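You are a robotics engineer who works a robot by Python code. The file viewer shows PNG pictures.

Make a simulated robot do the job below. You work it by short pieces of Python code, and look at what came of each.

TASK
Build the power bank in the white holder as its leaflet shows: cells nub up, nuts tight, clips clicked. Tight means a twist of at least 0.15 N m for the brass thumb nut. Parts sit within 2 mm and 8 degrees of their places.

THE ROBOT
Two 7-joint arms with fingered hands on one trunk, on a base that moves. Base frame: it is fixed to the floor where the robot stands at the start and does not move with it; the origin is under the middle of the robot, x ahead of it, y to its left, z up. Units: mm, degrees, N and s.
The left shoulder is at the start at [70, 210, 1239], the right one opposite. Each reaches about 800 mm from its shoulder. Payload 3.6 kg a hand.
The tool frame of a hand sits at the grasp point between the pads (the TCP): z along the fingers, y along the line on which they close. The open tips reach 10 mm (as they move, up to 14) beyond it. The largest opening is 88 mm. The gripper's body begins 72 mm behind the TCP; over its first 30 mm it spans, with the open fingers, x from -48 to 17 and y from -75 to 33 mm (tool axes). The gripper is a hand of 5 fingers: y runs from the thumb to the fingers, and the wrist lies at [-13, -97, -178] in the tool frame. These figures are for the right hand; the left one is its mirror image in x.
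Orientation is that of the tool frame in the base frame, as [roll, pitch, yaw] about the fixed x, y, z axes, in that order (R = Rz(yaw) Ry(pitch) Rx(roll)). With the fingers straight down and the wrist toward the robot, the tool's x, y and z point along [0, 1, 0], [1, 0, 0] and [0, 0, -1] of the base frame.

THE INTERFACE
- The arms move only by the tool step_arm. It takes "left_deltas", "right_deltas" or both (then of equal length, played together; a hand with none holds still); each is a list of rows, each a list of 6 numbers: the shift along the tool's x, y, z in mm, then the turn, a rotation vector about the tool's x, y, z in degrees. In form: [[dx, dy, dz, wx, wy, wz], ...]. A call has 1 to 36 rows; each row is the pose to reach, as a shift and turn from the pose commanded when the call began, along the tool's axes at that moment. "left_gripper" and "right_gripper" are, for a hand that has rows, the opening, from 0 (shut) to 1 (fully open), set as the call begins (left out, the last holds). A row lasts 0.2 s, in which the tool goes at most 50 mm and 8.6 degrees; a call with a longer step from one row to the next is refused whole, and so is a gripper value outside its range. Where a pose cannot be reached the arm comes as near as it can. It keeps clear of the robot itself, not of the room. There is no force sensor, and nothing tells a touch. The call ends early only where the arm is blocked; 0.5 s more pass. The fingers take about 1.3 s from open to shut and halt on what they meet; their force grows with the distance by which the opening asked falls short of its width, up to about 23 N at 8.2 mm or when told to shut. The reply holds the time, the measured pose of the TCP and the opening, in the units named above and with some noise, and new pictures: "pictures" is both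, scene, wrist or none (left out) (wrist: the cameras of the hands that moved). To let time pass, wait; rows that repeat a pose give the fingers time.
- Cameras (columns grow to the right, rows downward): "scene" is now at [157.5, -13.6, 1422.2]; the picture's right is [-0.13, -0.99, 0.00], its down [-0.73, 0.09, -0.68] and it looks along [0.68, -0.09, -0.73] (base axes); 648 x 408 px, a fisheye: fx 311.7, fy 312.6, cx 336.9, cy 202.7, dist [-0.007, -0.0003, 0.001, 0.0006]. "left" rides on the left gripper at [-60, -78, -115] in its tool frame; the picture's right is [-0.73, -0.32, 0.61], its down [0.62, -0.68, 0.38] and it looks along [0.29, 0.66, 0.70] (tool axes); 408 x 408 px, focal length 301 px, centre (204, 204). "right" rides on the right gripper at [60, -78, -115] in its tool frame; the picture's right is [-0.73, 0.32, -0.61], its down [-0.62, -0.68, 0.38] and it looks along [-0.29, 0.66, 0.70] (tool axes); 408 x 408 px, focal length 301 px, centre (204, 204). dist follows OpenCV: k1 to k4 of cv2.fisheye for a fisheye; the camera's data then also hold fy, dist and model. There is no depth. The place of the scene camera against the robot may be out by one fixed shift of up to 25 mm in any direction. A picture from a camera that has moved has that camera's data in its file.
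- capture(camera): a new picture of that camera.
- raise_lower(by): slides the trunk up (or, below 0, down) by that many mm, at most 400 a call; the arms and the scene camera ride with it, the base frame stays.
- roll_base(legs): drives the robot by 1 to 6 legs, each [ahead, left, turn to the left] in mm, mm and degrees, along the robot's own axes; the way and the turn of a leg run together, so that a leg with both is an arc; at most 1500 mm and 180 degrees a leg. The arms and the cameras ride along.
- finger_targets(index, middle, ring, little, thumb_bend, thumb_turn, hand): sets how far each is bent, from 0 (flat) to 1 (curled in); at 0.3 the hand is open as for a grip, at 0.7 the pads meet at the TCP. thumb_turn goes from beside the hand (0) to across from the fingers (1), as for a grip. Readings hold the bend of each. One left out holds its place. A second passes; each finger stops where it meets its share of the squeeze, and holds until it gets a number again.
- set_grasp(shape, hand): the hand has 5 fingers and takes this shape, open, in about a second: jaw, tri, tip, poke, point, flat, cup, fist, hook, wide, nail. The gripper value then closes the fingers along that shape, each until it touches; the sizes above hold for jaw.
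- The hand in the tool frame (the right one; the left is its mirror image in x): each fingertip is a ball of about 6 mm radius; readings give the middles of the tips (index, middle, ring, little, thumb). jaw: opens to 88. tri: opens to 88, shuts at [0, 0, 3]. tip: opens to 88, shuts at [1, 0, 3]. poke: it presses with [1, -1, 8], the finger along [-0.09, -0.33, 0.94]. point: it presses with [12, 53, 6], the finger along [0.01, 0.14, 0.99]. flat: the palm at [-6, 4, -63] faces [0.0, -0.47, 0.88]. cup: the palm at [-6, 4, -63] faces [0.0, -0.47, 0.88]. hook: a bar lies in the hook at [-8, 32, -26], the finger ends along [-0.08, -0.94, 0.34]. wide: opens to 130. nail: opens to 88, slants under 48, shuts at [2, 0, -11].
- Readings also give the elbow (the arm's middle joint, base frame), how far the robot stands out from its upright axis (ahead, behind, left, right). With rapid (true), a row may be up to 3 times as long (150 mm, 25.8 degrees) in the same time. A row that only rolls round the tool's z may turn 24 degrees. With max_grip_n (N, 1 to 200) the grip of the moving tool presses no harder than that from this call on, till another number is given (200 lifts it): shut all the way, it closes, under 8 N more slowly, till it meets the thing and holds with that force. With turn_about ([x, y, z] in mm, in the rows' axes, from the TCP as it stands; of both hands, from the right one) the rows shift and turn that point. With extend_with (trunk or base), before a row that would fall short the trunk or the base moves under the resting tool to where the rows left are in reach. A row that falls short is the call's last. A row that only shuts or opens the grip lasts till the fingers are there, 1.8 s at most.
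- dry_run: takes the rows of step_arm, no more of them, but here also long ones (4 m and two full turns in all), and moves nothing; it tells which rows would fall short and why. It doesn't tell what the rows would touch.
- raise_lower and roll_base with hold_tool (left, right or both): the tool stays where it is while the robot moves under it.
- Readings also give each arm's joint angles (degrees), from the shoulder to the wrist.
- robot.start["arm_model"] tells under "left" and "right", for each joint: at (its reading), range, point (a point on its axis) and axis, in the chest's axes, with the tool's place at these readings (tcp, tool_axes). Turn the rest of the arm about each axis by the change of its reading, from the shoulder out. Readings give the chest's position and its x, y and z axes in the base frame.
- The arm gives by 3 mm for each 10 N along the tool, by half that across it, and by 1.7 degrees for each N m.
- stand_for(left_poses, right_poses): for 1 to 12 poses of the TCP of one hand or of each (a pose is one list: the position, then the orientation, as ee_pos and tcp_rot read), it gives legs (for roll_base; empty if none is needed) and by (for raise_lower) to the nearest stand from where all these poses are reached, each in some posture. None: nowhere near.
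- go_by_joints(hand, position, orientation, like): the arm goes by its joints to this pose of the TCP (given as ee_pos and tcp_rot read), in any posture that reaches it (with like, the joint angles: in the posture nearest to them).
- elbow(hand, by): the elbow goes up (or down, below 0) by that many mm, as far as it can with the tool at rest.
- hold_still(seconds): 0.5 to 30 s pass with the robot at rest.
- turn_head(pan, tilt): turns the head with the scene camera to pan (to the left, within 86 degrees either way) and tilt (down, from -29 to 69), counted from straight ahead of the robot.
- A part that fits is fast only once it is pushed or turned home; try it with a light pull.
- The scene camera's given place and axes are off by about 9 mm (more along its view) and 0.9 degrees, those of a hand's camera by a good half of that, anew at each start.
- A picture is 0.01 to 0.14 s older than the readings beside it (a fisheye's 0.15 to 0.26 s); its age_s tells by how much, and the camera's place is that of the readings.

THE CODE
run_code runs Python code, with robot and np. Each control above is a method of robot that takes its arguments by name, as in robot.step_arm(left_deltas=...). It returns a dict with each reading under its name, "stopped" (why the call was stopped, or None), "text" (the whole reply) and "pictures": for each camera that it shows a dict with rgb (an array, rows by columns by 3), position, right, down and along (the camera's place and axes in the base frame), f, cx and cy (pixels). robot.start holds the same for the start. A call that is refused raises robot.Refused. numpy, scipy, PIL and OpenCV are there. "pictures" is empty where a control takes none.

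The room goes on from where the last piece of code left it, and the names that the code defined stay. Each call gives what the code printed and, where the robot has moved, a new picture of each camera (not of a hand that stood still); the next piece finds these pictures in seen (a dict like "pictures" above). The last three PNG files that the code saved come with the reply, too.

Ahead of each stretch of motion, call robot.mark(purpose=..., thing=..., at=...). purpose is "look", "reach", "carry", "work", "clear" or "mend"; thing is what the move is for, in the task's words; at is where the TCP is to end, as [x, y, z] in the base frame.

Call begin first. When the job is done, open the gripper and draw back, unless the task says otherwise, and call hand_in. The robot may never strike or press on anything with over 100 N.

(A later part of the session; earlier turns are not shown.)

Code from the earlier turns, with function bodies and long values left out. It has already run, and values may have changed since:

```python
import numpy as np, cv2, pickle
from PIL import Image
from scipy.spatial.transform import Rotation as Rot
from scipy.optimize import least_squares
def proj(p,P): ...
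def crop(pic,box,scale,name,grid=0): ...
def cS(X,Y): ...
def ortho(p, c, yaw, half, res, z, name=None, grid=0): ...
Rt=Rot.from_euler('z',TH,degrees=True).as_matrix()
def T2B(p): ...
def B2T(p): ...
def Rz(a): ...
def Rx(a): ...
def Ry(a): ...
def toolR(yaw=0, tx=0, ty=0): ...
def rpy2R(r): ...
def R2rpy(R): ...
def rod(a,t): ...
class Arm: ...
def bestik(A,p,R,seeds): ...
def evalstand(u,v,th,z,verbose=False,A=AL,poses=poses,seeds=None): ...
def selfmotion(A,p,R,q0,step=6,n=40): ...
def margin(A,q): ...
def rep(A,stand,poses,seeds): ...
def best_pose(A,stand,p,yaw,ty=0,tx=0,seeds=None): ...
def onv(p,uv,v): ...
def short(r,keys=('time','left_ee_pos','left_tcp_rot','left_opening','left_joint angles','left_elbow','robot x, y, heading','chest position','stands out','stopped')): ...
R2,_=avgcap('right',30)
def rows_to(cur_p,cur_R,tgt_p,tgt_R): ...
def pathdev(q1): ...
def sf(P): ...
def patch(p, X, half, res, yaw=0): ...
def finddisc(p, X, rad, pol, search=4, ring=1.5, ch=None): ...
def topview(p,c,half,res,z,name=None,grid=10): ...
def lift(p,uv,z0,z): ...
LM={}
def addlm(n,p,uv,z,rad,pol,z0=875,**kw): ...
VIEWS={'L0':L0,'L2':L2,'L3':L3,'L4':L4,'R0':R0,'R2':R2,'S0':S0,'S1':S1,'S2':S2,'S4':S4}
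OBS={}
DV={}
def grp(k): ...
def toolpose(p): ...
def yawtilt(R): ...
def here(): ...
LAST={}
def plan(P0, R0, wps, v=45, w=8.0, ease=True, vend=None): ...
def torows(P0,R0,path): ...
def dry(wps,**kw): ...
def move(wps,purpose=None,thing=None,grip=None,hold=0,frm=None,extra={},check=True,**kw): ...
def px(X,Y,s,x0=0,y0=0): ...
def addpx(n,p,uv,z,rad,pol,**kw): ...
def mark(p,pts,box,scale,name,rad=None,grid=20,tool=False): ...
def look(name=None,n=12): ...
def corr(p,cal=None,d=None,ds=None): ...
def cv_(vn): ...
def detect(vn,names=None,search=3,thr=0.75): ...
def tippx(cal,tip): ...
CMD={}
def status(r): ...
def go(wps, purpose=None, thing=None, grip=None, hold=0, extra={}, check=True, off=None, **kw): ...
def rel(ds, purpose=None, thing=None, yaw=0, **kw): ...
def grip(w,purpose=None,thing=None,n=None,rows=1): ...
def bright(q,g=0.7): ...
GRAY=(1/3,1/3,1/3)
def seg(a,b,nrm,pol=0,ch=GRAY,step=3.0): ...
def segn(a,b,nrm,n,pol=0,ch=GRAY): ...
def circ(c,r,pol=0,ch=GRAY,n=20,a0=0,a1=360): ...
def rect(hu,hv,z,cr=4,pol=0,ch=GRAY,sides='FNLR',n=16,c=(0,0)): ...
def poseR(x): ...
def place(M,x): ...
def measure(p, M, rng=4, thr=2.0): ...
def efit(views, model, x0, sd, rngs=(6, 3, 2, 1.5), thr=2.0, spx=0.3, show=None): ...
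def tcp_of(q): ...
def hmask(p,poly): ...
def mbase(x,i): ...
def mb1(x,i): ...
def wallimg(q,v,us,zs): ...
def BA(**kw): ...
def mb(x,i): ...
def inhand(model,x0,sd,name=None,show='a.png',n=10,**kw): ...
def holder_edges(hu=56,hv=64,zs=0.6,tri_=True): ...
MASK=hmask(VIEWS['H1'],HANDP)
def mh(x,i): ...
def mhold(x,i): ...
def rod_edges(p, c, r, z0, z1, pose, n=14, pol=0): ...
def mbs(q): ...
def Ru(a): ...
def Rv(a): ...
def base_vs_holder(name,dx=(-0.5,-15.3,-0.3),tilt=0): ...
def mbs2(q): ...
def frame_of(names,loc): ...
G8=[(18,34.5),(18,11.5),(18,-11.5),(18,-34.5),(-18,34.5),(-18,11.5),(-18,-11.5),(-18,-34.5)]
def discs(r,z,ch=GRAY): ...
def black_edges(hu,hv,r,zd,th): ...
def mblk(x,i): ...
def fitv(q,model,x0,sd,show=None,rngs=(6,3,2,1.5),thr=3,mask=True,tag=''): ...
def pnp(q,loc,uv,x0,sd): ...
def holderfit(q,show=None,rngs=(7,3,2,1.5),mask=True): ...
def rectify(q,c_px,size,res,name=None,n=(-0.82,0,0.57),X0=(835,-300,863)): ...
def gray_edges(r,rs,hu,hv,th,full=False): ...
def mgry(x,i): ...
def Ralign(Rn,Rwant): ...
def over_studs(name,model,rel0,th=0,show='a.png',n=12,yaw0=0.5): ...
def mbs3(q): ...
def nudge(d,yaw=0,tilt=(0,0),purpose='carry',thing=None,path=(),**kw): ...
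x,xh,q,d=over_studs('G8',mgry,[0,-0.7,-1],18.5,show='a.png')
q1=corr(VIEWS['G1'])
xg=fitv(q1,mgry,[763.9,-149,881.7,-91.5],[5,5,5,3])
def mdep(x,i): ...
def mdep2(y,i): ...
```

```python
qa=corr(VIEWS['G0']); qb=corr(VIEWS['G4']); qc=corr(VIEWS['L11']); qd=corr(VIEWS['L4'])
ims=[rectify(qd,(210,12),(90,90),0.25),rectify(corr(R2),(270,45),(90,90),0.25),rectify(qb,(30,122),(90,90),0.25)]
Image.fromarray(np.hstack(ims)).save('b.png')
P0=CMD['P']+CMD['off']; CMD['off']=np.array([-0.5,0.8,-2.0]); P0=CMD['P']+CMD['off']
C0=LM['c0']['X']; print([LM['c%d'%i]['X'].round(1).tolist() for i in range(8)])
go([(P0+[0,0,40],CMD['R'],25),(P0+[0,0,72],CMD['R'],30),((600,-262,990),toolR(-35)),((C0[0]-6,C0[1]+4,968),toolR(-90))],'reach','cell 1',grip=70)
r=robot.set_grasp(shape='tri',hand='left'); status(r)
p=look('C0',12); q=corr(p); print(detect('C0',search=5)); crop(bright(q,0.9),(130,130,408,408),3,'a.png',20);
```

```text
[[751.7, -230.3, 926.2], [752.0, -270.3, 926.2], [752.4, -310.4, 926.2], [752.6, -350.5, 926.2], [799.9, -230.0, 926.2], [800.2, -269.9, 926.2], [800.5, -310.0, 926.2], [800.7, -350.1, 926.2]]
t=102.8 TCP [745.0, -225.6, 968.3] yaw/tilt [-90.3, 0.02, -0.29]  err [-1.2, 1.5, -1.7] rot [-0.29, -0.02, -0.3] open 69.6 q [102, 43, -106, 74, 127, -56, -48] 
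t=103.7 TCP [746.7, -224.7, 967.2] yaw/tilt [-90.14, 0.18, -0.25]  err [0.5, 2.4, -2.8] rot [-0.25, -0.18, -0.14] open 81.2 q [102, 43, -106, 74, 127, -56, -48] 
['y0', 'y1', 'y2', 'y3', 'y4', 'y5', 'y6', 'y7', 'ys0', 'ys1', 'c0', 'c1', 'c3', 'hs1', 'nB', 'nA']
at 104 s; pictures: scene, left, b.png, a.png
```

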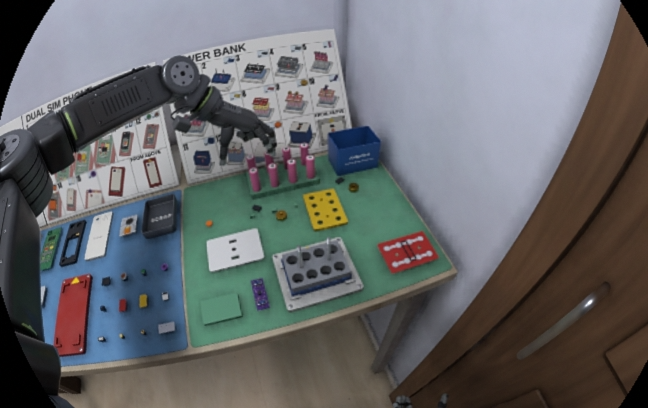

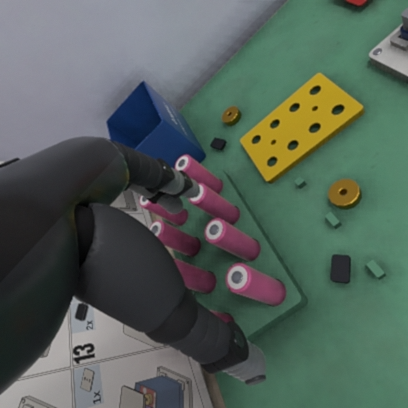

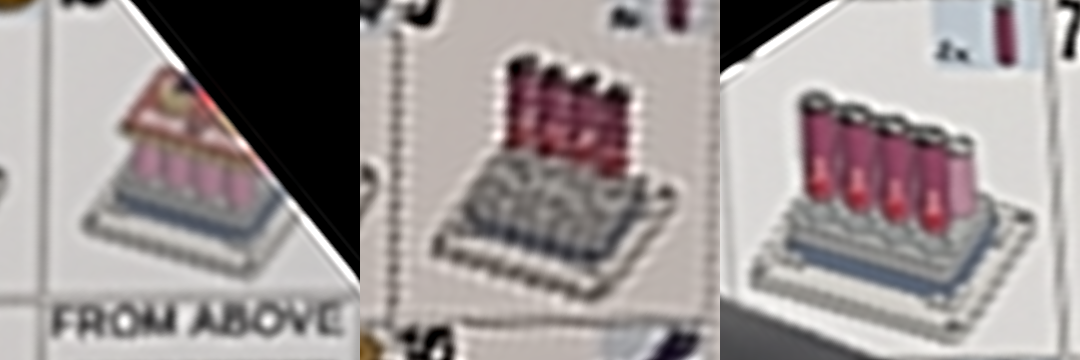

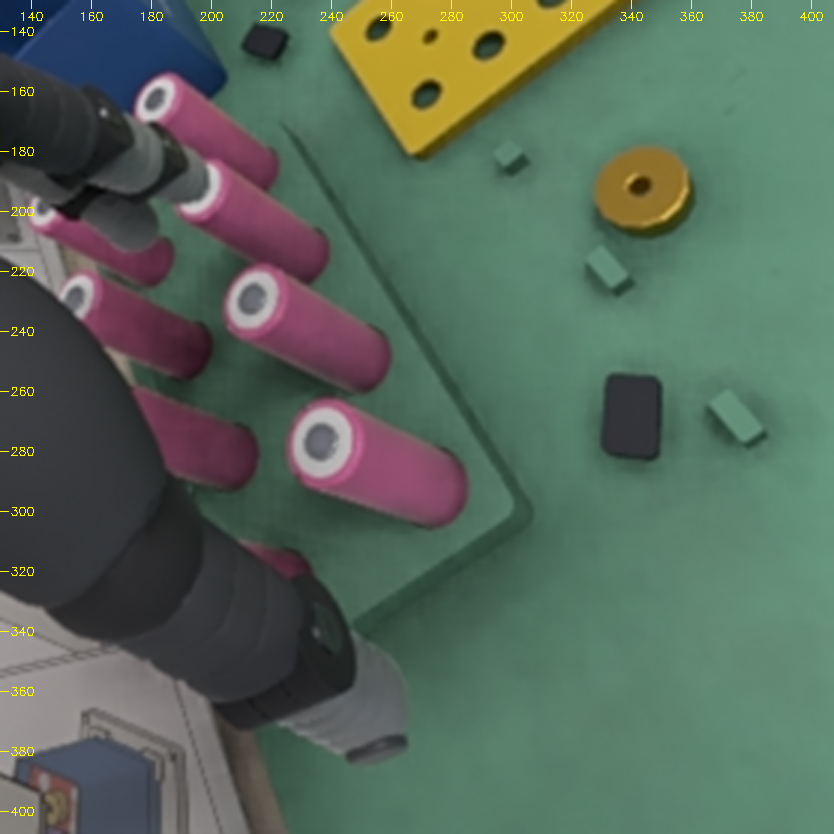

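```python
BA()
PK=(-1,1,0)
def cell_edges(q,x,R=9.0,rw=7.0,rn=3.6,hn=0.7,z0=-44,z1=-3,top=True,n=20):
    e=rod_edges(q,(0,0),R,z0,z1,x,n=n,pol=1); e[:,10:13]=PK
    if not top: return e
    return np.vstack([e,circ((0,0,0),rw,-1,(0,1,0),24),circ((0,0,hn),rn,1,(0,1,0),14)])
vs=[cv_('C0'),cv_('G1')]
for k in vs: k['mask']=None
x,info=efit(vs,lambda x,i:place(cell_edges(vs[i],x[:6],*x[6:10]),x[:6]),np.r_[LM['c0']['X']-[0,0,0.5],0,0,0,9,7,3.6,0.7],[2,2,2,0,2,2,1,1,1,1],rngs=(3,2,1.5),thr=3,show='a.png'); print(x.round(2),info,LM['c0']['X'])
CP=x[6:10]
```

```text
CAL [-1.25  0.45 -2.84  0.06  0.58 -0.07] +- [0.7  0.57 1.   0.06 0.05 0.07] tool [ 0.37 -1.77 -2.56]
  G0 17 rms 0.09 [-0.   -0.7   0.04  0.01  0.06  0.05]
  G1 22 rms 0.06 [-0.51  1.01  0.16 -0.03  0.01 -0.15]
  C0 16 rms 0.05 [-0.56 -0.99  0.16 -0.06  0.01  0.04]
{'btn': 867.3, 'c': 926.0, 'g': 881.5, 'hs': 871.7, 'k': 869.9, 'kh': 869.3, 'lid': 870.6, 'nA': 869.6, 'nB': 869.9, 'r': 870.8, 'rh': 870.2, 'st': 939.7, 'y': 868.4}
[ 751.77 -229.91  925.89    0.     -1.01   -0.56    9.04    7.05    3.91    0.26] {'n': 142, 'inl': 130, 'mad': 0.14, 'sd': array([0.07, 0.1 , 0.13, 0.  , 0.31, 0.19, 0.03, 0.04, 0.05, 0.1 ])} [ 751.99352733 -230.25362324  925.99698838]
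at 104 s; pictures: a.png
```

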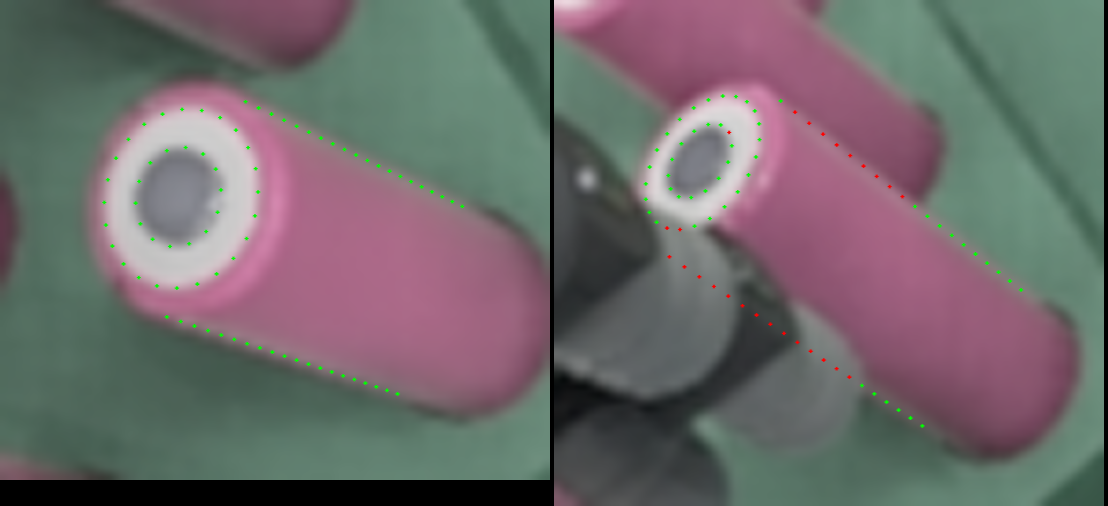

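```python
def locate(name,search=5,thr=0.75,quiet=False):
    p=VIEWS[name]; DV.pop(name,None); got=detect(name,search=search,thr=thr)
    if len(got)<3: print('few landmarks',got); return cv_(name)
    X=T2B(np.array([LM[k]['X'] for k in got])); uv=np.array([OBS[(name,k)] for k in got]); geo={k:p[k] for k in ('position','right','down','along','f','cx','cy','cam')}
    def f(d):
        e=(proj(corr(geo,d=d),X)-uv)/0.15; n=np.linalg.norm(e,axis=1,keepdims=True); return np.r_[(e/np.sqrt(np.sqrt(1+(n/2)**2))).ravel(),d[:3]/1.0,d[3:]/0.06]
    s=least_squares(f,np.zeros(6),method='lm'); DV[name]=s.x; e=np.linalg.norm(proj(corr(geo,d=s.x),X)-uv,axis=1)
    for k,ee in zip(got,e):
        if ee>1: OBS.pop((name,k))
    if not quiet: print('located',name,len(got),'med %.2f max %.2f'%(np.median(e),e.max()),s.x.round(2).tolist())
    return cv_(name)
def mcell(q,**kw): return lambda x,i: place(cell_edges(q,x,9.0,7.05,3.9,0.26,**kw),x)
q=locate('C0'); Pn,Rn=tcp_of(q); C0=LM['c0']['X']
d=C0+[-0.4,0,-2.8]-Pn; P0=CMD['P']+CMD['off']; Rg=Ralign(Rn,toolR(-90))
go([(P0+d*[1,1,0.45],Rg),(P0+d,Rg)],'reach','cell 1',v=14,grip=36)
p=look('C1',8); q=locate('C1'); Pn,Rn=tcp_of(q); print('cell rel',(C0-Pn).round(2),LAST['r']['left_fingertips'])
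mark(bright(q),[C0],(150,190,300,340),5,'a.png',rad=9);
```

```text
located C0 16 med 0.06 max 0.15 [-0.51, -0.98, 0.12, -0.06, 0.01, 0.03]
t=106.2 TCP [750.5, -230.6, 923.7] yaw/tilt [-90.05, 0.08, -0.28]  err [-1.4, 1.2, -2.1] rot [-0.59, -0.22, -0.15] open 35.5 q [96, 41, -105, 71, 126, -53, -50] 
located C1 14 med 0.06 max 0.27 [0.74, -1.25, -0.81, -0.03, -0.05, -0.02]
cell rel [1.1  1.87 3.05] [[-6.6, 23.8, 3.9], [6.7, 23.7, 3.5], [21.2, -5.8, -47.6], [30.5, -6.9, -51.9], [0.0, -25.1, 3.5]]
at 106 s; pictures: scene, left, a.png
```

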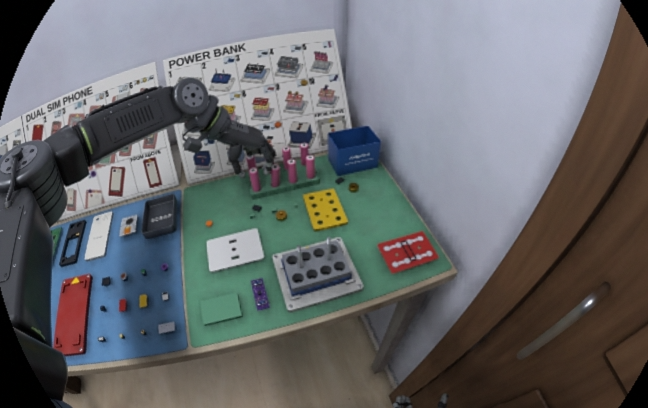

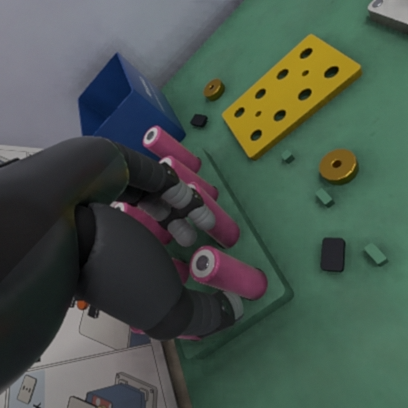

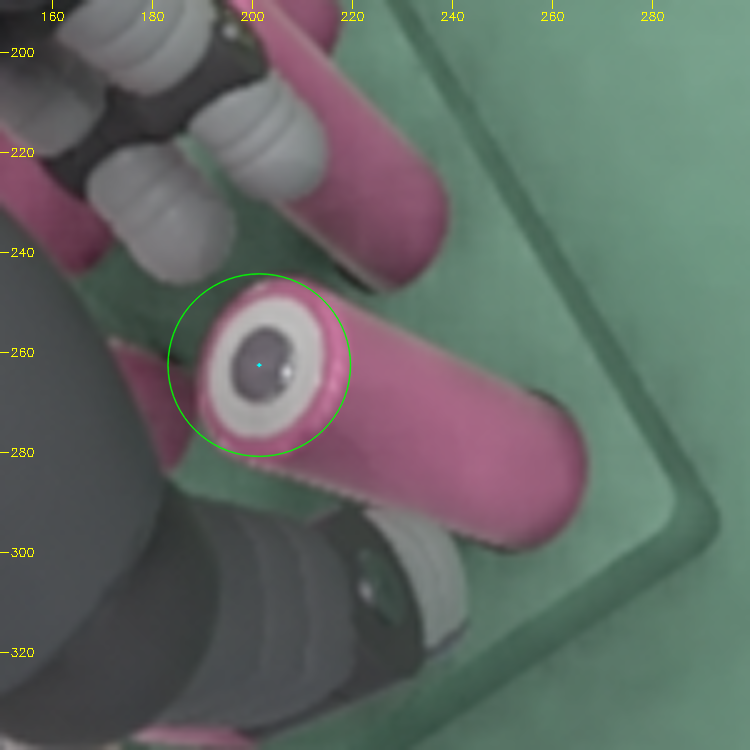

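```python
nudge([0.7,1.4,0],purpose='reach',thing='cell 1',grip=0,hold=4,extra={'max_grip_n':10}); print(LAST['r']['left_fingertips'])
def cellfit(name,rel0=(0,0,3),n=8,show='a.png',q=None,tilt=(0,0),**kw):
    if q is None: p=look(name,n); q=corr(p)
    Pn,Rn=tcp_of(q)
    return fitv(q,mcell(q,**kw),np.r_[Pn+rel0,0,tilt],[2,2,1,0,4,4],rngs=(6,3,2,1.5),show=show,mask=None,tag='cell'),q
x,q=cellfit('C2')
```

```text
t=107.9 TCP [751.6, -230.2, 922.9] yaw/tilt [-90.14, 0.05, -0.18]  err [-1.0, 0.2, -2.9] rot [-0.49, -0.19, -0.24] open 11.1 q [96, 42, -105, 71, 126, -53, -50] 
[[-6.6, 8.9, 3.4], [7.1, 10.7, 2.1], [21.5, -5.9, -48.8], [30.3, -7.0, -54.5], [0.6, -13.5, 2.4]]
cell pose [752.49, -229.78, 926.36, 0.0, 1.22, 0.54] n 59/65 mad 0.15 sd [0.19, 0.27, 0.37] | rel TCP [0.89, 0.39, 3.47] hand yaw [-90.14, 0.05, -0.18]
at 108 s; pictures: scene, left, a.png
```

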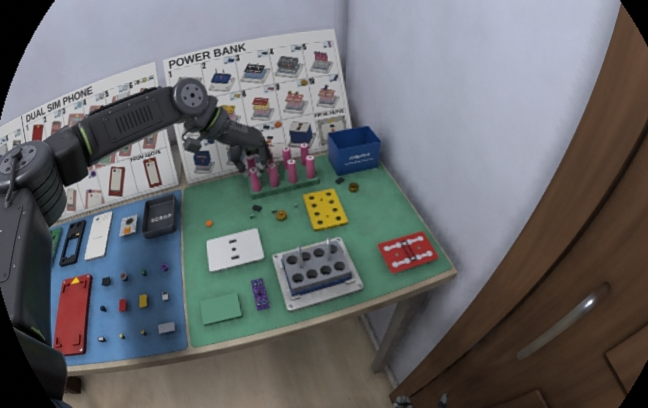

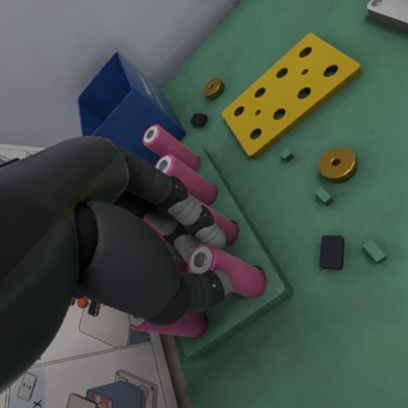

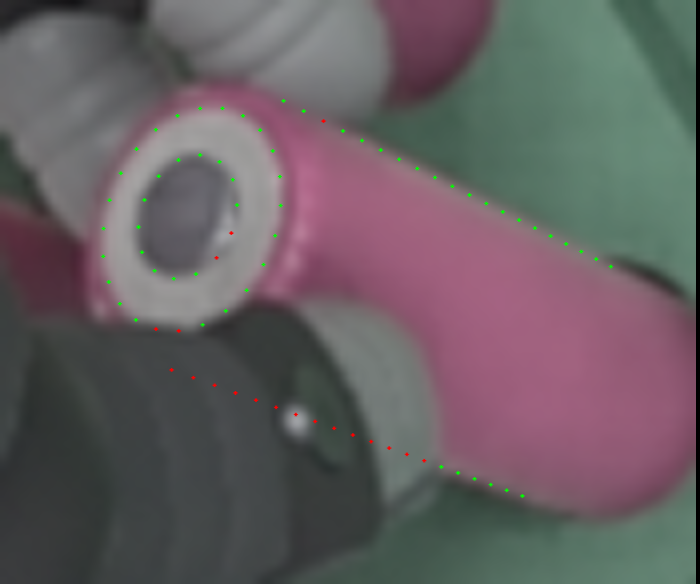

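```python
LM['c0']['gone']=True
HX=np.array([521.6,-291.7,871.3,0.45])
def holepos(xh,a,b,z=25.3): return xh[:3]+np.array([-0.4,-0.35,0])+Rz(xh[3]-0.1)@np.array([a,b,z])
P0=CMD['P']+CMD['off']; H=holepos(HX,18,-34.5)
go([(P0+[0,0,22],CMD['R'],11),(P0+[-25,-5,48],CMD['R'],30),(H+[40,8,78],CMD['R']),(H+[0,0,72],CMD['R'],25)],'carry','cell 1')
p=look('C3',12); q=corr(p); xh=holderfit(q,show='b.png'); crop(bright(q,0.8),(150,150,408,408),3.3,'a.png',20); print(LAST['r']['left_fingertips'])
```

```text
t=110.5 TCP [538.0, -325.7, 966.6] yaw/tilt [-90.06, -0.04, -0.09]  err [-2.0, 1.5, -4.0] rot [-0.4, -0.1, -0.17] open 10.8 q [118, 34, -120, 115, 101, -32, 8] 
holder pose [522.13, -291.4, 869.87, 0.31] n 58/64 mad 0.10 sd [0.06, 0.1, 0.18] | rel TCP [-15.82, 34.3, -96.7] hand yaw [-90.06, -0.04, -0.09]
[[-6.6, 8.9, 3.4], [7.1, 10.7, 2.1], [21.4, -4.7, -54.7], [30.8, -4.7, -58.6], [0.6, -13.5, 2.4]]
at 110 s; pictures: scene, left, b.png, a.png
```

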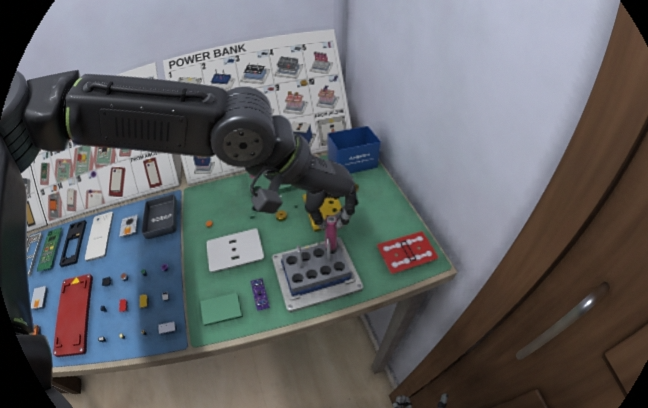

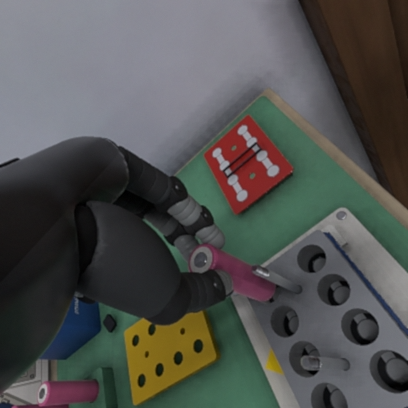

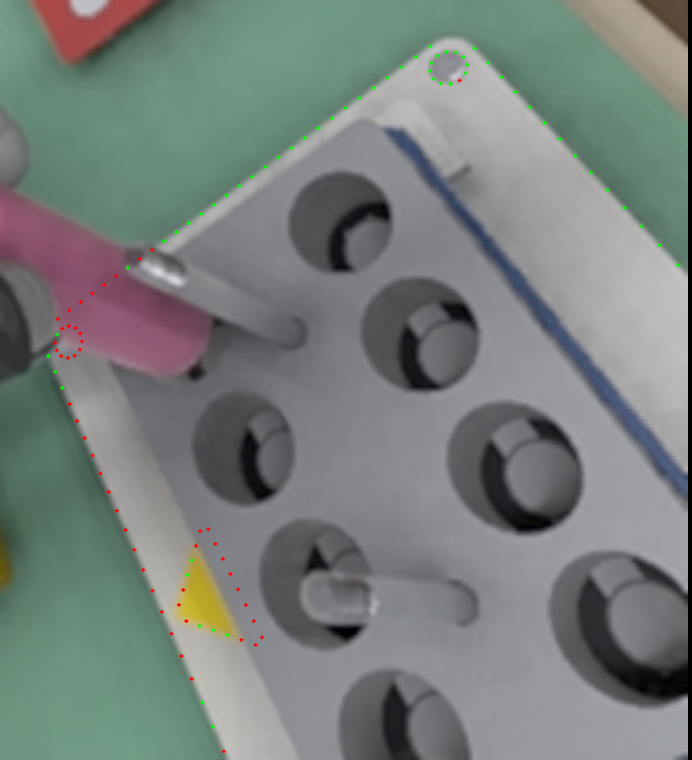

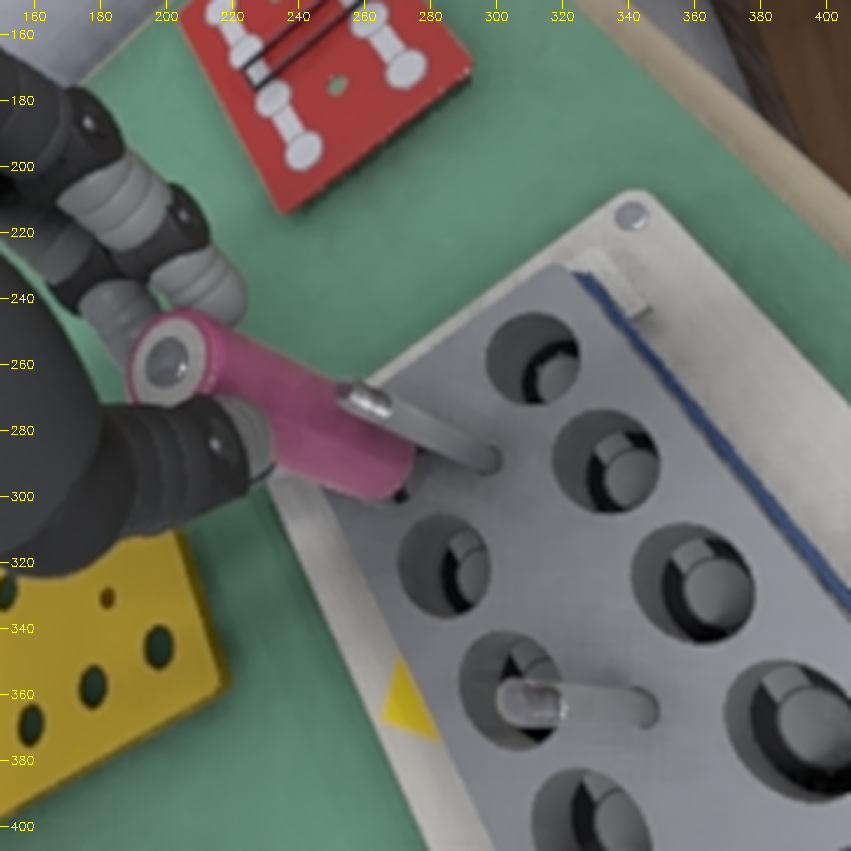

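```python
CL=dict(L=64.3)
def mcell2(q):
    def m(x,i):
        e=cell_edges(q,x,9.0,7.05,3.9,0.26,z0=-62,z1=-3,n=36)
        R=poseR(x); cp=R.T@(B2T(q['position'])-np.array(x[:3])); a=np.degrees(np.arctan2(cp[1],cp[0]))
        return place(np.vstack([e,circ((0,0,-CL['L']+0.4),8.8,1,PK,20,a-70,a+70)]),x)
    return m
TOPP=[[(0,135),(105,130),(135,148),(185,165),(228,215),(228,245),(280,280),(280,303),(235,308),(190,330),(140,330),(70,305),(0,400)]]
MASKC=hmask(VIEWS['C3'],TOPP)
FILLED=[]
def mcrad(x,i): return place(np.vstack([circ((a,b,0),9.19,1,GRAY,24) for a,b in G8 if (a,b) not in FILLED]),x)
def cell_over(name,ab,rel0=(0.9,0.3,3.4),show=True,n=10,yaw=None):
    p=look(name,n) if n else VIEWS[name]; q=corr(p); Pn,Rn=tcp_of(q)
    xh=holderfit(q,mask=MASKC)
    xc=fitv(q,mcrad,np.r_[holepos(xh,0,0),xh[3]-0.1],[0.7,0.7,0.4,0.4],rngs=(3,2,1.5),mask=MASKC,tag='cradle')
    r0=B2T(Rn@np.array([rel0[0],-rel0[1],-rel0[2]]))
    x=fitv(q,mcell2(q),np.r_[Pn+r0,0,0,0],[1.5,1.5,1,0,4,4],rngs=(7,4,2,1.5),mask=None,tag='cell',show='a.png' if show else None)
    bot=x[:3]+poseR(x)@[0,0,-CL['L']]; H=xc[:3]+Rz(xc[3])@np.array([ab[0],ab[1],0]); d=bot-H
    print('cradle-holder',(xc-xh).round(2),' BOTTOM - HOLE',d.round(2),'tilt',x[4:].round(2)); return x,d,q,H
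x,d,q,H=cell_over('C3',(18,-34.5),n=0)
```

```text
holder pose [522.13, -291.43, 869.83, 0.32] n 71/74 mad 0.09 sd [0.05, 0.08, 0.13] | rel TCP [-15.83, 34.28, -96.74] hand yaw [-90.06, -0.04, -0.09]
cradle pose [522.16, -291.52, 894.87, 0.16] n 149/150 mad 0.11 sd [0.04, 0.04, 0.13] | rel TCP [-15.8, 34.18, -71.7] hand yaw [-90.06, -0.04, -0.09]
cell pose [539.19, -325.84, 969.19, 0.0, 1.27, 0.58] n 90/96 mad 0.11 sd [0.18, 0.26, 0.35] | rel TCP [1.23, -0.14, 2.62] hand yaw [-90.06, -0.04, -0.09]
cradle-holder [ 0.03 -0.09 25.04 -0.16]  BOTTOM - HOLE [-1.72  1.56 10.04] tilt [1.27 0.58]
at 110 s; pictures: a.png
```

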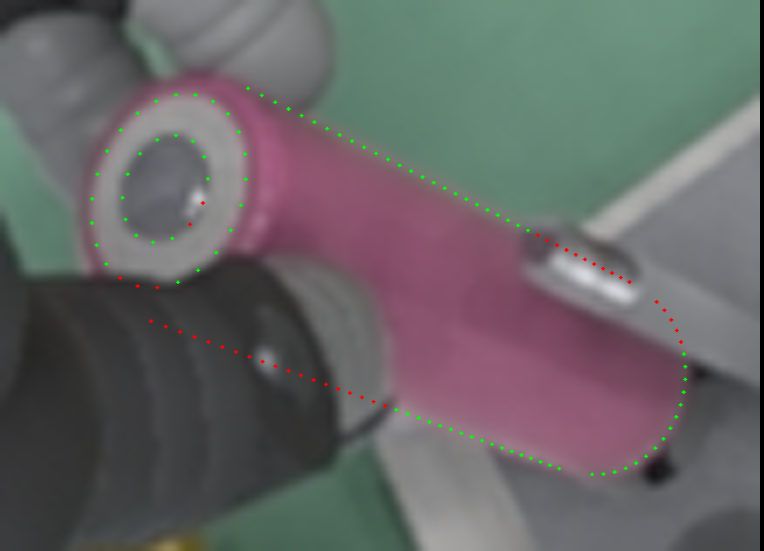

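```python
def cell_over(name,ab,rel0=(0.9,0.3,3.1),show=True,n=10,sz=0.3):
    p=look(name,n) if n else VIEWS[name]; q=corr(p); Pn,Rn=tcp_of(q)
    import io,contextlib
    with contextlib.redirect_stdout(io.StringIO()) as buf:
        xh=holderfit(q,mask=MASKC)
        xc=fitv(q,mcrad,np.r_[xh[:3]+[-0.1,-0.15,25.1],xh[3]-0.15],[0.7,0.7,0.3,0.4],rngs=(3,2,1.5),mask=MASKC,tag='cradle')
        r0=B2T(Rn@np.array([rel0[0],-rel0[1],-rel0[2]]))
        x=fitv(q,mcell2(q),np.r_[Pn+r0,0,0,0],[1.5,1.5,sz,0,4,4],rngs=(7,4,2,1.5),mask=None,tag='cell',show='a.png' if show else None)
    ns=[l.split(' n ')[1].split(' sd')[0] for l in buf.getvalue().strip().split('\n')]
    bot=x[:3]+poseR(x)@[0,0,-CL['L']]; H=xc[:3]+Rz(xc[3])@np.array([ab[0],ab[1],0]); d=bot-H
    print(ns,'cradle-holder',(xc-xh).round(2),'cell rel',(x[:3]-Pn).round(1),' FOOT - HOLE',d.round(2),'TOP-HOLE',(x[:3]-H).round(2),'tilt',x[4:].round(2)); return x,d,q,H
nudge([1.15,-0.3,-8],0,(-1.27,-0.58),thing='cell 1',v=6)
x,d,q,H=cell_over('C4',(18,-34.5),show=False)
```

```text
t=111.3 TCP [538.1, -326.3, 959.9] yaw/tilt [-90.08, 0.56, -1.2]  err [-3.0, 1.2, -2.7] rot [-0.24, -0.13, -0.19] open 10.8 q [118, 34, -121, 116, 98, -30, 10] 
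['69/73 mad 0.08', '146/147 mad 0.15', '85/91 mad 0.12'] cradle-holder [ 0.05 -0.1  24.99 -0.15] cell rel [1.1 0.1 2.9]  FOOT - HOLE [-0.74 -0.16  2.97] TOP-HOLE [-0.82 -0.24 67.27] tilt [ 0.07 -0.07]
at 111 s; pictures: scene, left
```

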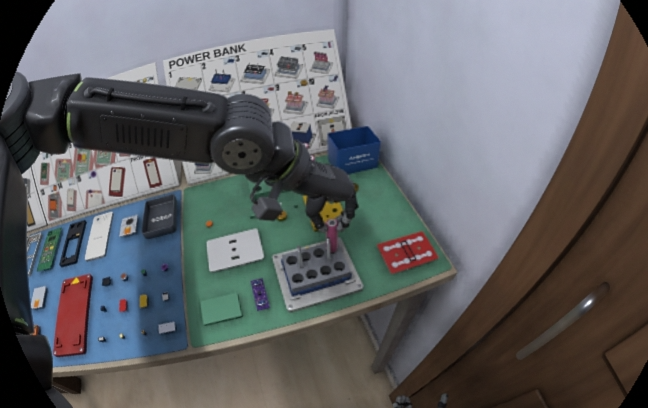

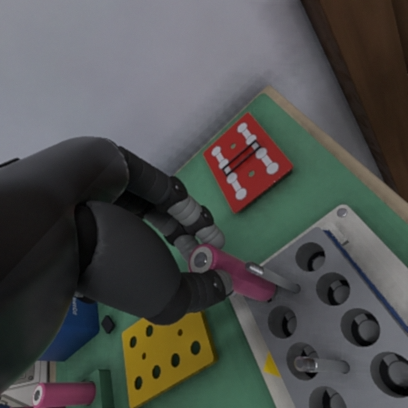

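```python
nudge([0.75,0.15,-10],thing='cell 1',path=[(0.75,0.15,-1)],v=3.5)
x,d,q,H=cell_over('C5',(18,-34.5),show=True)
```

```text
t=112.5 TCP [539.9, -327.7, 950.9] yaw/tilt [-90.07, 0.53, -1.41]  err [-1.9, -0.4, -1.7] rot [-0.45, -0.09, -0.18] open 10.8 q [116, 34, -122, 116, 96, -29, 11] 
['68/71 mad 0.08', '137/140 mad 0.16', '76/86 mad 0.22'] cradle-holder [ 0.02  0.02 25.02 -0.16] cell rel [1.1 0.1 2.9]  FOOT - HOLE [ 2.26 -2.44 -6.91] TOP-HOLE [ 0.58 -0.49 57.34] tilt [-1.73 -1.5 ]
at 113 s; pictures: scene, left, a.png
```

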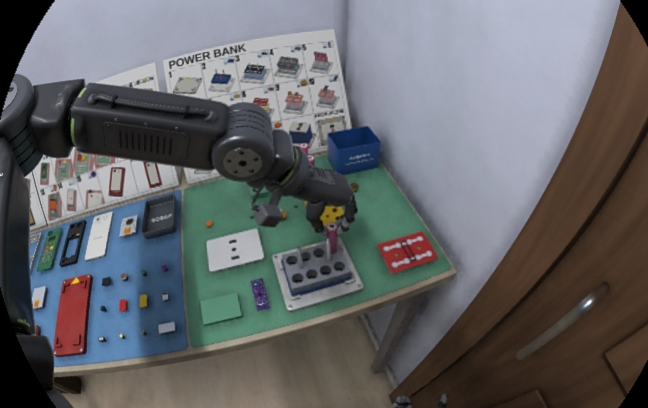

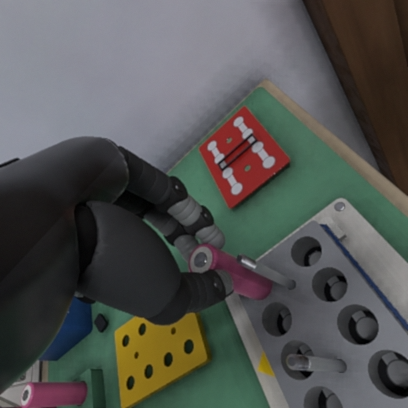

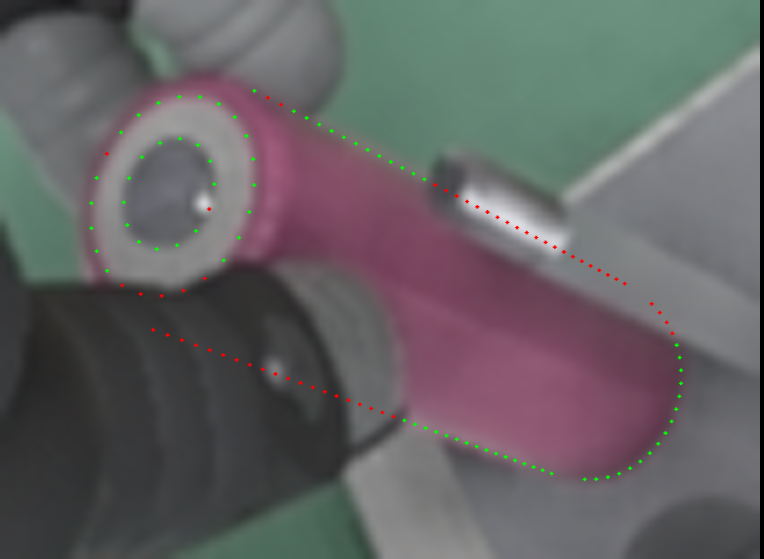

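```python
nudge([-0.4,0.4,-11],thing='cell 1',v=5)
grip(30,'clear','cell 1')
FILLED.append((18,-34.5))
def seated(name,ab,n=8):
    p=look(name,n); q=corr(p); import io,contextlib
    with contextlib.redirect_stdout(io.StringIO()) as buf:
        xh=holderfit(q,mask=MASKC); H=xh[:3]+Rz(xh[3])@np.array([ab[0],ab[1],0])+[-0.1,-0.15,0]
        x=fitv(q,mcell(q,z0=-38),np.r_[H+[0,0,70],0,0,0],[.5,.5,5,0,.6,.6],rngs=(9,5,2,1.5),mask=None,show='a.png')
    print(buf.getvalue().strip().split('\n')[-1].split(' n ')[1].split(' sd')[0],'cell top over holder floor',(x[:3]-H).round(2)); return x,q
x,q=seated('C6',(18,-34.5))
```

```text
t=113.8 TCP [539.9, -327.3, 938.2] yaw/tilt [-89.97, 0.54, -1.21]  err [-1.5, -0.3, -3.4] rot [-0.25, -0.1, -0.08] open 11.1 q [116, 34, -123, 116, 93, -28, 13] 
t=115.4 TCP [539.8, -327.3, 938.3] yaw/tilt [-89.99, 0.55, -1.24]  err [-1.7, -0.3, -3.3] rot [-0.27, -0.12, -0.09] open 29.7 q [116, 34, -123, 116, 93, -28, 13] 
   tips [-7.7, 20.6, 4.3] [0.1, -22.3, 2.9] bend [0.56, 0.56, 0.95, 0.97, 0.57, 1.0]
49/55 mad 0.17 cell top over holder floor [ 0.07 -0.29 68.91]
at 115 s; pictures: scene, left, a.png
```

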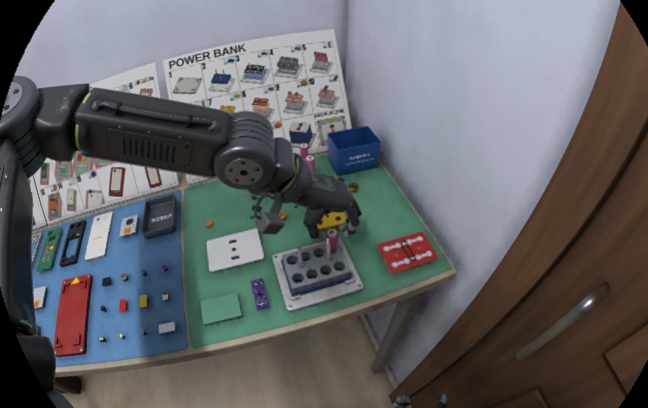

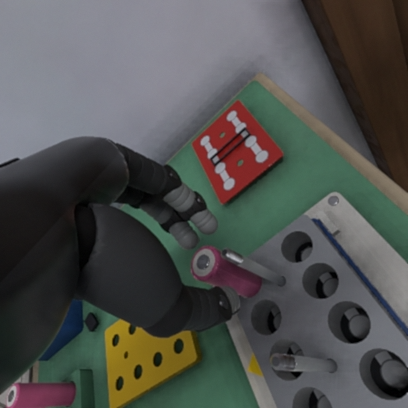

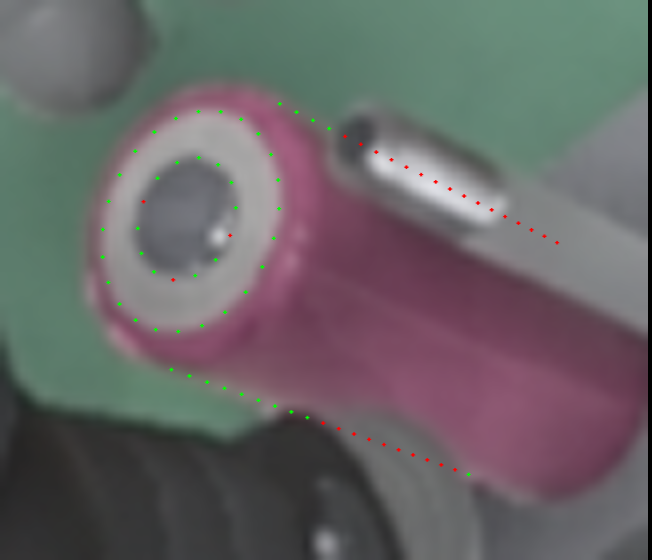

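```python
CL['L']=64.0
def pick_cell(k,yaw,label,via=()):
    C=LM[k]['X']; P0=CMD['P']+CMD['off']; R=toolR(yaw); R0=CMD['R']
    wps=[(P0+[0,0,16],R0,16)]+[(np.array(a,float),R0) for a in via]+[(C+[-45,0,48],R),(C+[-2,0,24],R,25),(C+[-0.5,0,-2.0],R,12)]
    go(wps,'reach',label,grip=None if LAST['r']['left_opening']>29 else 32)
    nm='P'+k; look(nm,6); q=locate(nm); Pn,Rn=tcp_of(q)
    want=C+B2T(Rn@np.array([-0.6,0,0]))+[0,0,-2.0]; d=want-Pn; print('  correction',d.round(2))
    if np.abs(d).max()>5: raise RuntimeError('large correction')
    nudge(d*np.array([0.9,0.9,0.9]),purpose='reach',thing=label,grip=0,hold=4,extra={'max_grip_n':10})
    t=LAST['r']['left_fingertips']; print('  tips',t[0],t[1],t[4])
    p=look('Q'+k,6); q=locate('Q'+k,quiet=True); Pn,Rn=tcp_of(q); relz=C[2]-Pn[2]
    x=fitv(q,mcell(q),np.r_[C,0,0,0],[1.5,1.5,0.3,0,3,3],rngs=(6,3,2,1.5),mask=None,tag='  cell')
    LM[k]['gone']=True; r0=Rn.T@T2B(x[:3]-Pn); CL['rel']=(r0[0],-r0[1],-r0[2]); CL['tiltR']=Rn.T@Rt@poseR(x)@[0,0,1]
    if not (7<LAST['r']['left_opening']<17): raise RuntimeError('odd opening')
def upright(yaw):
    R=toolR(yaw); a=R@CL['tiltR']; ax=np.cross(a,[0,0,1]); return Rot.from_rotvec(ax).as_matrix()@R
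def carry_cell(ab,yaw,label,over=False):
    P0=CMD['P']+CMD['off']; H=holepos(HX,*ab); R=upright(yaw); r0=B2T(R@np.array([CL['rel'][0],-CL['rel'][1],-CL['rel'][2]])); T=H+[0,0,64+7]-r0
    back=P0[0]>780; wps=[(P0+[0,0,20],CMD['R'],11)]
    if over: wps+=[(P0+[-15,0,62],CMD['R'],30),(np.array([620,(P0[1]+T[1])/2,1022]),R),(T+[25,0,58],R),(T+[0,0,42],R,22),(T,R,20)]
    else: wps+=[(P0+[-25,0,48],CMD['R'],30),(T+[40,0,8],R),(T,R,22)]
    go(wps,'carry',label)
    return cell_over('O%d%d'%(ab[0],ab[1]),ab,rel0=CL['rel'],show=False)
def insert_cell(ab,label,x,d,D=7.0):
    # first to 2.5 mm over the hole, upright; then in
    if np.hypot(*d[:2])>0.8 or np.abs(x[4:]).max()>0.9 or d[2]>4.5:
        sh=np.array([-np.radians(x[5])*-1*0,0,0]); foot_after=d[:2]+62*np.radians([x[5],-x[4]])
        nudge([-foot_after[0],-foot_after[1],2.5-d[2]],0,(-x[4],-x[5]),thing=label,v=6)
        x,d,q,H=cell_over('N%d%d'%(ab[0],ab[1]),ab,rel0=CL['rel'],show=False)
    if np.hypot(*d[:2])>1.6: raise RuntimeError('foot off')
    top0=d[2]+64; nudge([-d[0]*0.8,-d[1]*0.8,-d[2]-D],thing=label,path=[(-d[0]*0.8,-d[1]*0.8,-max(d[2]-1.8,0.3))],v=3.5)
    p=look('I%d%d'%(ab[0],ab[1]),8); q=corr(p); xh=holderfit(q,mask=MASKC); zt=tcp_of(q)[0][2]-xh[2]+CL['rel'][2]
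    Pn,Rn=tcp_of(q); r0=B2T(Rn@np.array([CL['rel'][0],-CL['rel'][1],-CL['rel'][2]]))
    x=fitv(q,mcell(q,z0=-48),np.r_[Pn+r0,0,0,0],[.5,.5,2,0,1,1],rngs=(4,2,1.5),mask=None,tag='  cell')
    print('  inserted by hand %.1f, by cell %.1f'%(89.1-zt,89.1-(x[2]-xh[2]))); return 89.1-zt,89.1-(x[2]-xh[2])
pick_cell('c1',-70,'cell 2')
x,d,q,H=carry_cell((18,-11.5),-70,'cell 2'); crop(bright(q,0.8),(150,170,380,380),3.5,'a.png',20);
```

```text
t=118.1 TCP [750.8, -269.5, 924.1] yaw/tilt [-70.02, 0.1, -0.62]  err [-1.5, 1.6, -1.9] rot [-0.54, -0.31, -0.02] open 29.5 q [102, 38, -116, 79, 114, -38, -16] 
located Pc1 9 med 0.10 max 1.13 [0.78, -0.81, -0.1, -0.04, -0.02, -0.0]
  correction [ 0.41  0.15 -0.02]
t=120.4 TCP [750.8, -269.5, 924.0] yaw/tilt [-70.01, 0.1, -0.64]  err [-1.8, 1.4, -2.0] rot [-0.56, -0.31, -0.01] open 10.3 q [102, 38, -116, 79, 114, -38, -16] 
  tips [-6.7, 6.0, 3.5] [6.9, 11.2, 2.9] [0.3, -13.1, 2.1]
  cell pose [754.6, -268.83, 926.16, 0.0, -0.2, 3.29] n 49/57 mad 0.14 sd [0.2, 0.15, 0.26] | rel TCP [3.31, 1.59, 1.94] hand yaw [-70.03, 0.09, -0.64]
t=123.0 TCP [535.3, -306.3, 964.4] yaw/tilt [-70.07, 3.21, -1.78]  err [-1.2, -0.4, -3.0] rot [-0.21, -0.03, -0.02] open 10.4 q [122, 36, -123, 127, 67, -39, 56] 
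['72/81 mad 0.07', '137/142 mad 0.17', '54/69 mad 0.19'] cradle-holder [ 0.17 -0.41 25.11 -0.04] cell rel [3.9 1.5 1.9]  FOOT - HOLE [-0.2  -1.59  6.93] TOP-HOLE [-1.05 -1.34 70.92] tilt [-0.23 -0.76]
at 123 s; pictures: scene, left, a.png
```

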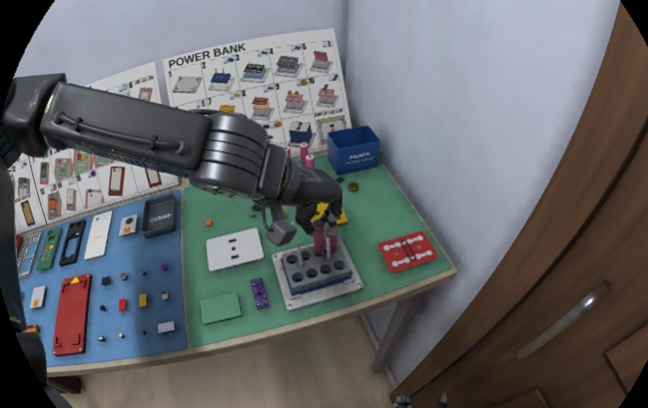

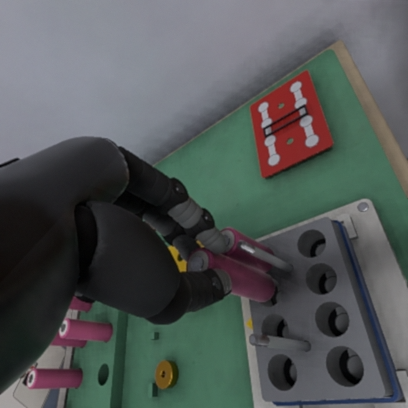

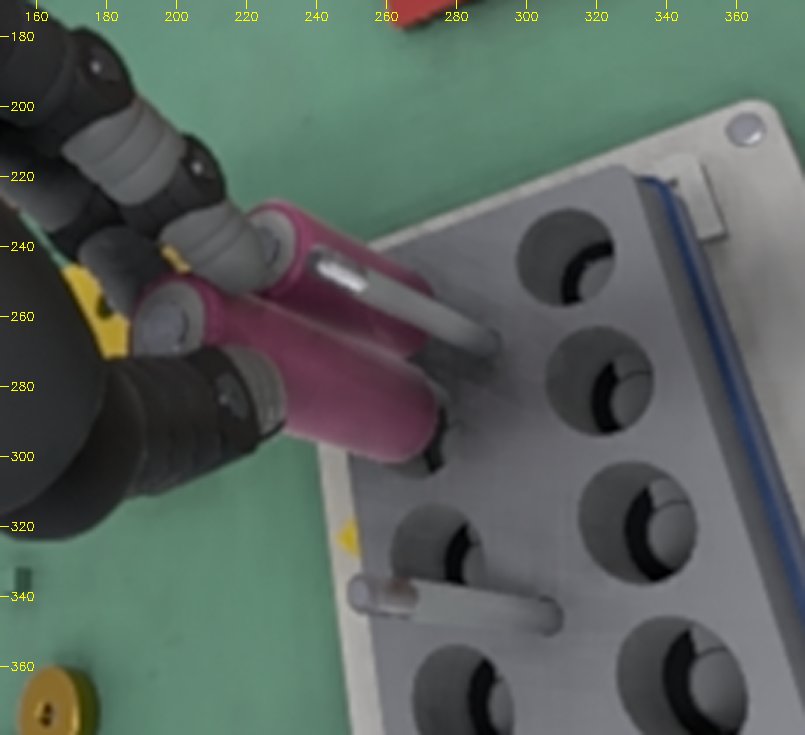

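```python
a,b=insert_cell((18,-11.5),'cell 2',x,d)
if min(a,b)>5:
    grip(30,'clear','cell 2'); FILLED.append((18,-11.5)); x,q=seated('S2c',(18,-11.5))
```

```text
t=123.7 TCP [535.5, -304.5, 960.9] yaw/tilt [-70.11, 2.73, -1.41]  err [-2.1, -0.1, -2.1] rot [-0.26, -0.22, -0.08] open 10.4 q [122, 36, -123, 127, 67, -38, 56] 
['73/81 mad 0.10', '133/137 mad 0.13', '74/95 mad 0.28'] cradle-holder [ 0.16 -0.31 25.18  0.05] cell rel [4.  1.9 1.7]  FOOT - HOLE [-0.13  0.41  2.46] TOP-HOLE [-0.47  1.03 66.46] tilt [-0.55 -0.31]
t=124.9 TCP [536.3, -304.9, 951.4] yaw/tilt [-70.01, 2.65, -1.42]  err [-1.4, -0.1, -2.2] rot [-0.29, -0.15, 0.02] open 9.7 q [120, 36, -123, 126, 65, -38, 57] 
holder pose [521.72, -292.43, 870.63, 0.48] n 74/78 mad 0.07 sd [0.06, 0.09, 0.15] | rel TCP [-14.54, 12.48, -80.73] hand yaw [-70.01, 2.65, -1.42]
  cell pose [540.7, -303.26, 952.72, 0.0, -0.6, -0.79] n 40/51 mad 0.24 sd [0.31, 0.22, 0.4] | rel TCP [4.44, 1.64, 1.36] hand yaw [-70.01, 2.65, -1.42]
  inserted by hand 6.4, by cell 7.0
t=126.5 TCP [536.3, -304.9, 951.5] yaw/tilt [-69.98, 2.65, -1.43]  err [-1.4, -0.1, -2.1] rot [-0.3, -0.16, 0.05] open 30.1 q [120, 36, -123, 126, 65, -38, 57] 
   tips [-6.7, 20.8, 2.8] [-0.2, -22.5, 2.2] bend [0.57, 0.56, 0.96, 0.97, 0.56, 1.0]
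50/64 mad 0.19 cell top over holder floor [ 0.78 -0.19 68.35]
at 127 s; pictures: scene, left, a.png
```

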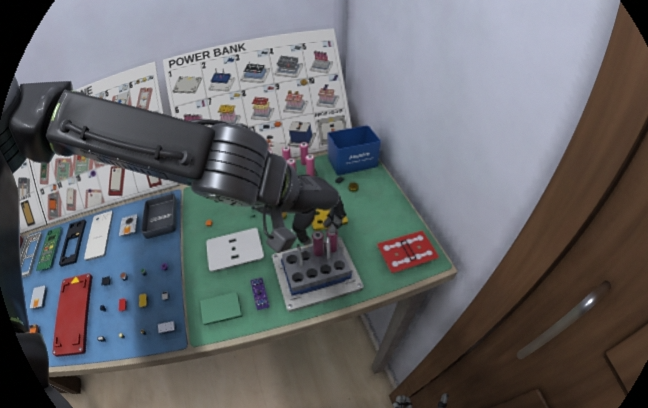

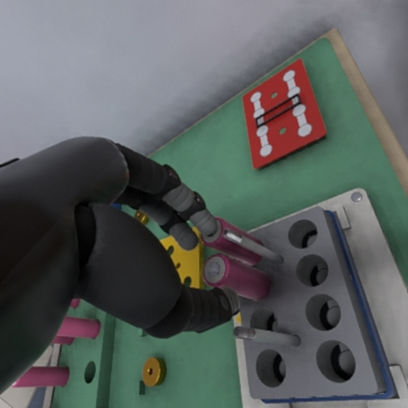

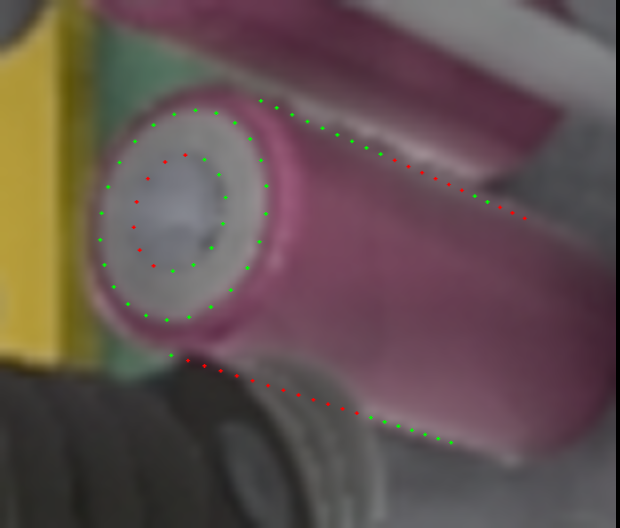

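```python
CL['x']=-1.3; CL['N']=8
def pick_cell(k,yaw,label,via=()):
    C=LM[k]['X']; P0=CMD['P']+CMD['off']; R=toolR(yaw); R0=CMD['R']; ox=-B2T(R@np.array([CL['x'],0,0]))
    wps=[(P0+[0,0,14],R0,14)]+[(np.array(a,float),R0) for a in via]+[(C+[-45,0,48],R),(C+ox+[-1,0,24],R,25),(C+ox+[0.6,-0.4,-2.2],R,12)]
    go(wps,'reach',label,grip=None if LAST['r']['left_opening']>29 else 32)
    nm='P'+k; look(nm,6); q=locate(nm); Pn,Rn=tcp_of(q)
    want=C+ox+[0,0,-2.3]; d=want-Pn; print('  correction',d.round(2))
    if np.abs(d).max()>5: raise RuntimeError('large correction')
    nudge(d,purpose='reach',thing=label,grip=0,hold=3,extra={'max_grip_n':CL['N']})
    t=LAST['r']['left_fingertips']; print('  tips',t[0],t[1],t[4])
    p=look('Q'+k,6); q=locate('Q'+k,quiet=True); Pn,Rn=tcp_of(q)
    x=fitv(q,mcell(q),np.r_[C,0,0,0],[1.5,1.5,0.3,0,3,3],rngs=(6,3,2,1.5),mask=None,tag='  cell')
    LM[k]['gone']=True; r0=Rn.T@T2B(x[:3]-Pn); CL['rel']=(r0[0],-r0[1],-r0[2]); CL['tiltR']=Rn.T@Rt@poseR(x)@[0,0,1]
    if not (7<LAST['r']['left_opening']<18): raise RuntimeError('odd opening')
pick_cell('c2',-90,'cell 3')
x,d,q,H=carry_cell((18,11.5),-90,'cell 3')
```

```text
t=129.1 TCP [753.3, -311.2, 926.5] yaw/tilt [-89.93, 0.37, -0.45]  err [-1.6, 0.4, 0.7] rot [-0.45, -0.37, 0.07] open 30.3 q [94, 28, -104, 60, 126, -53, -47] 
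located Pc2 11 med 0.07 max 0.60 [0.33, -0.41, -0.55, -0.02, 0.02, -0.02]
  correction [ 0.44  1.37 -2.24]
t=130.5 TCP [755.9, -309.8, 921.0] yaw/tilt [-90.0, 0.27, -0.26]  err [0.5, 0.4, -2.5] rot [-0.26, -0.27, 0.0] open 13.9 q [94, 28, -104, 60, 126, -53, -48] 
  tips [-6.2, 12.9, 2.8] [7.0, 10.0, 3.6] [-0.7, -13.2, 1.7]
  cell pose [751.95, -310.1, 926.11, 0.0, 0.68, -0.88] n 63/65 mad 0.13 sd [0.12, 0.17, 0.23] | rel TCP [-2.25, -0.4, 5.14] hand yaw [-90.0, 0.2, -0.31]
t=133.1 TCP [543.0, -279.6, 962.0] yaw/tilt [-90.1, -0.47, -1.32]  err [1.2, 1.3, -2.4] rot [-0.32, -0.22, -0.1] open 13.7 q [118, 44, -121, 121, 100, -33, 4] 
['94/99 mad 0.07', '118/120 mad 0.10', '74/95 mad 0.19'] cradle-holder [ 0.34  0.01 25.13  0.  ] cell rel [-1.8 -0.5  4.9]  FOOT - HOLE [-1.05 -1.25  6.7 ] TOP-HOLE [-1.29 -0.45 70.69] tilt [-0.72 -0.21]
at 133 s; pictures: scene, left
```

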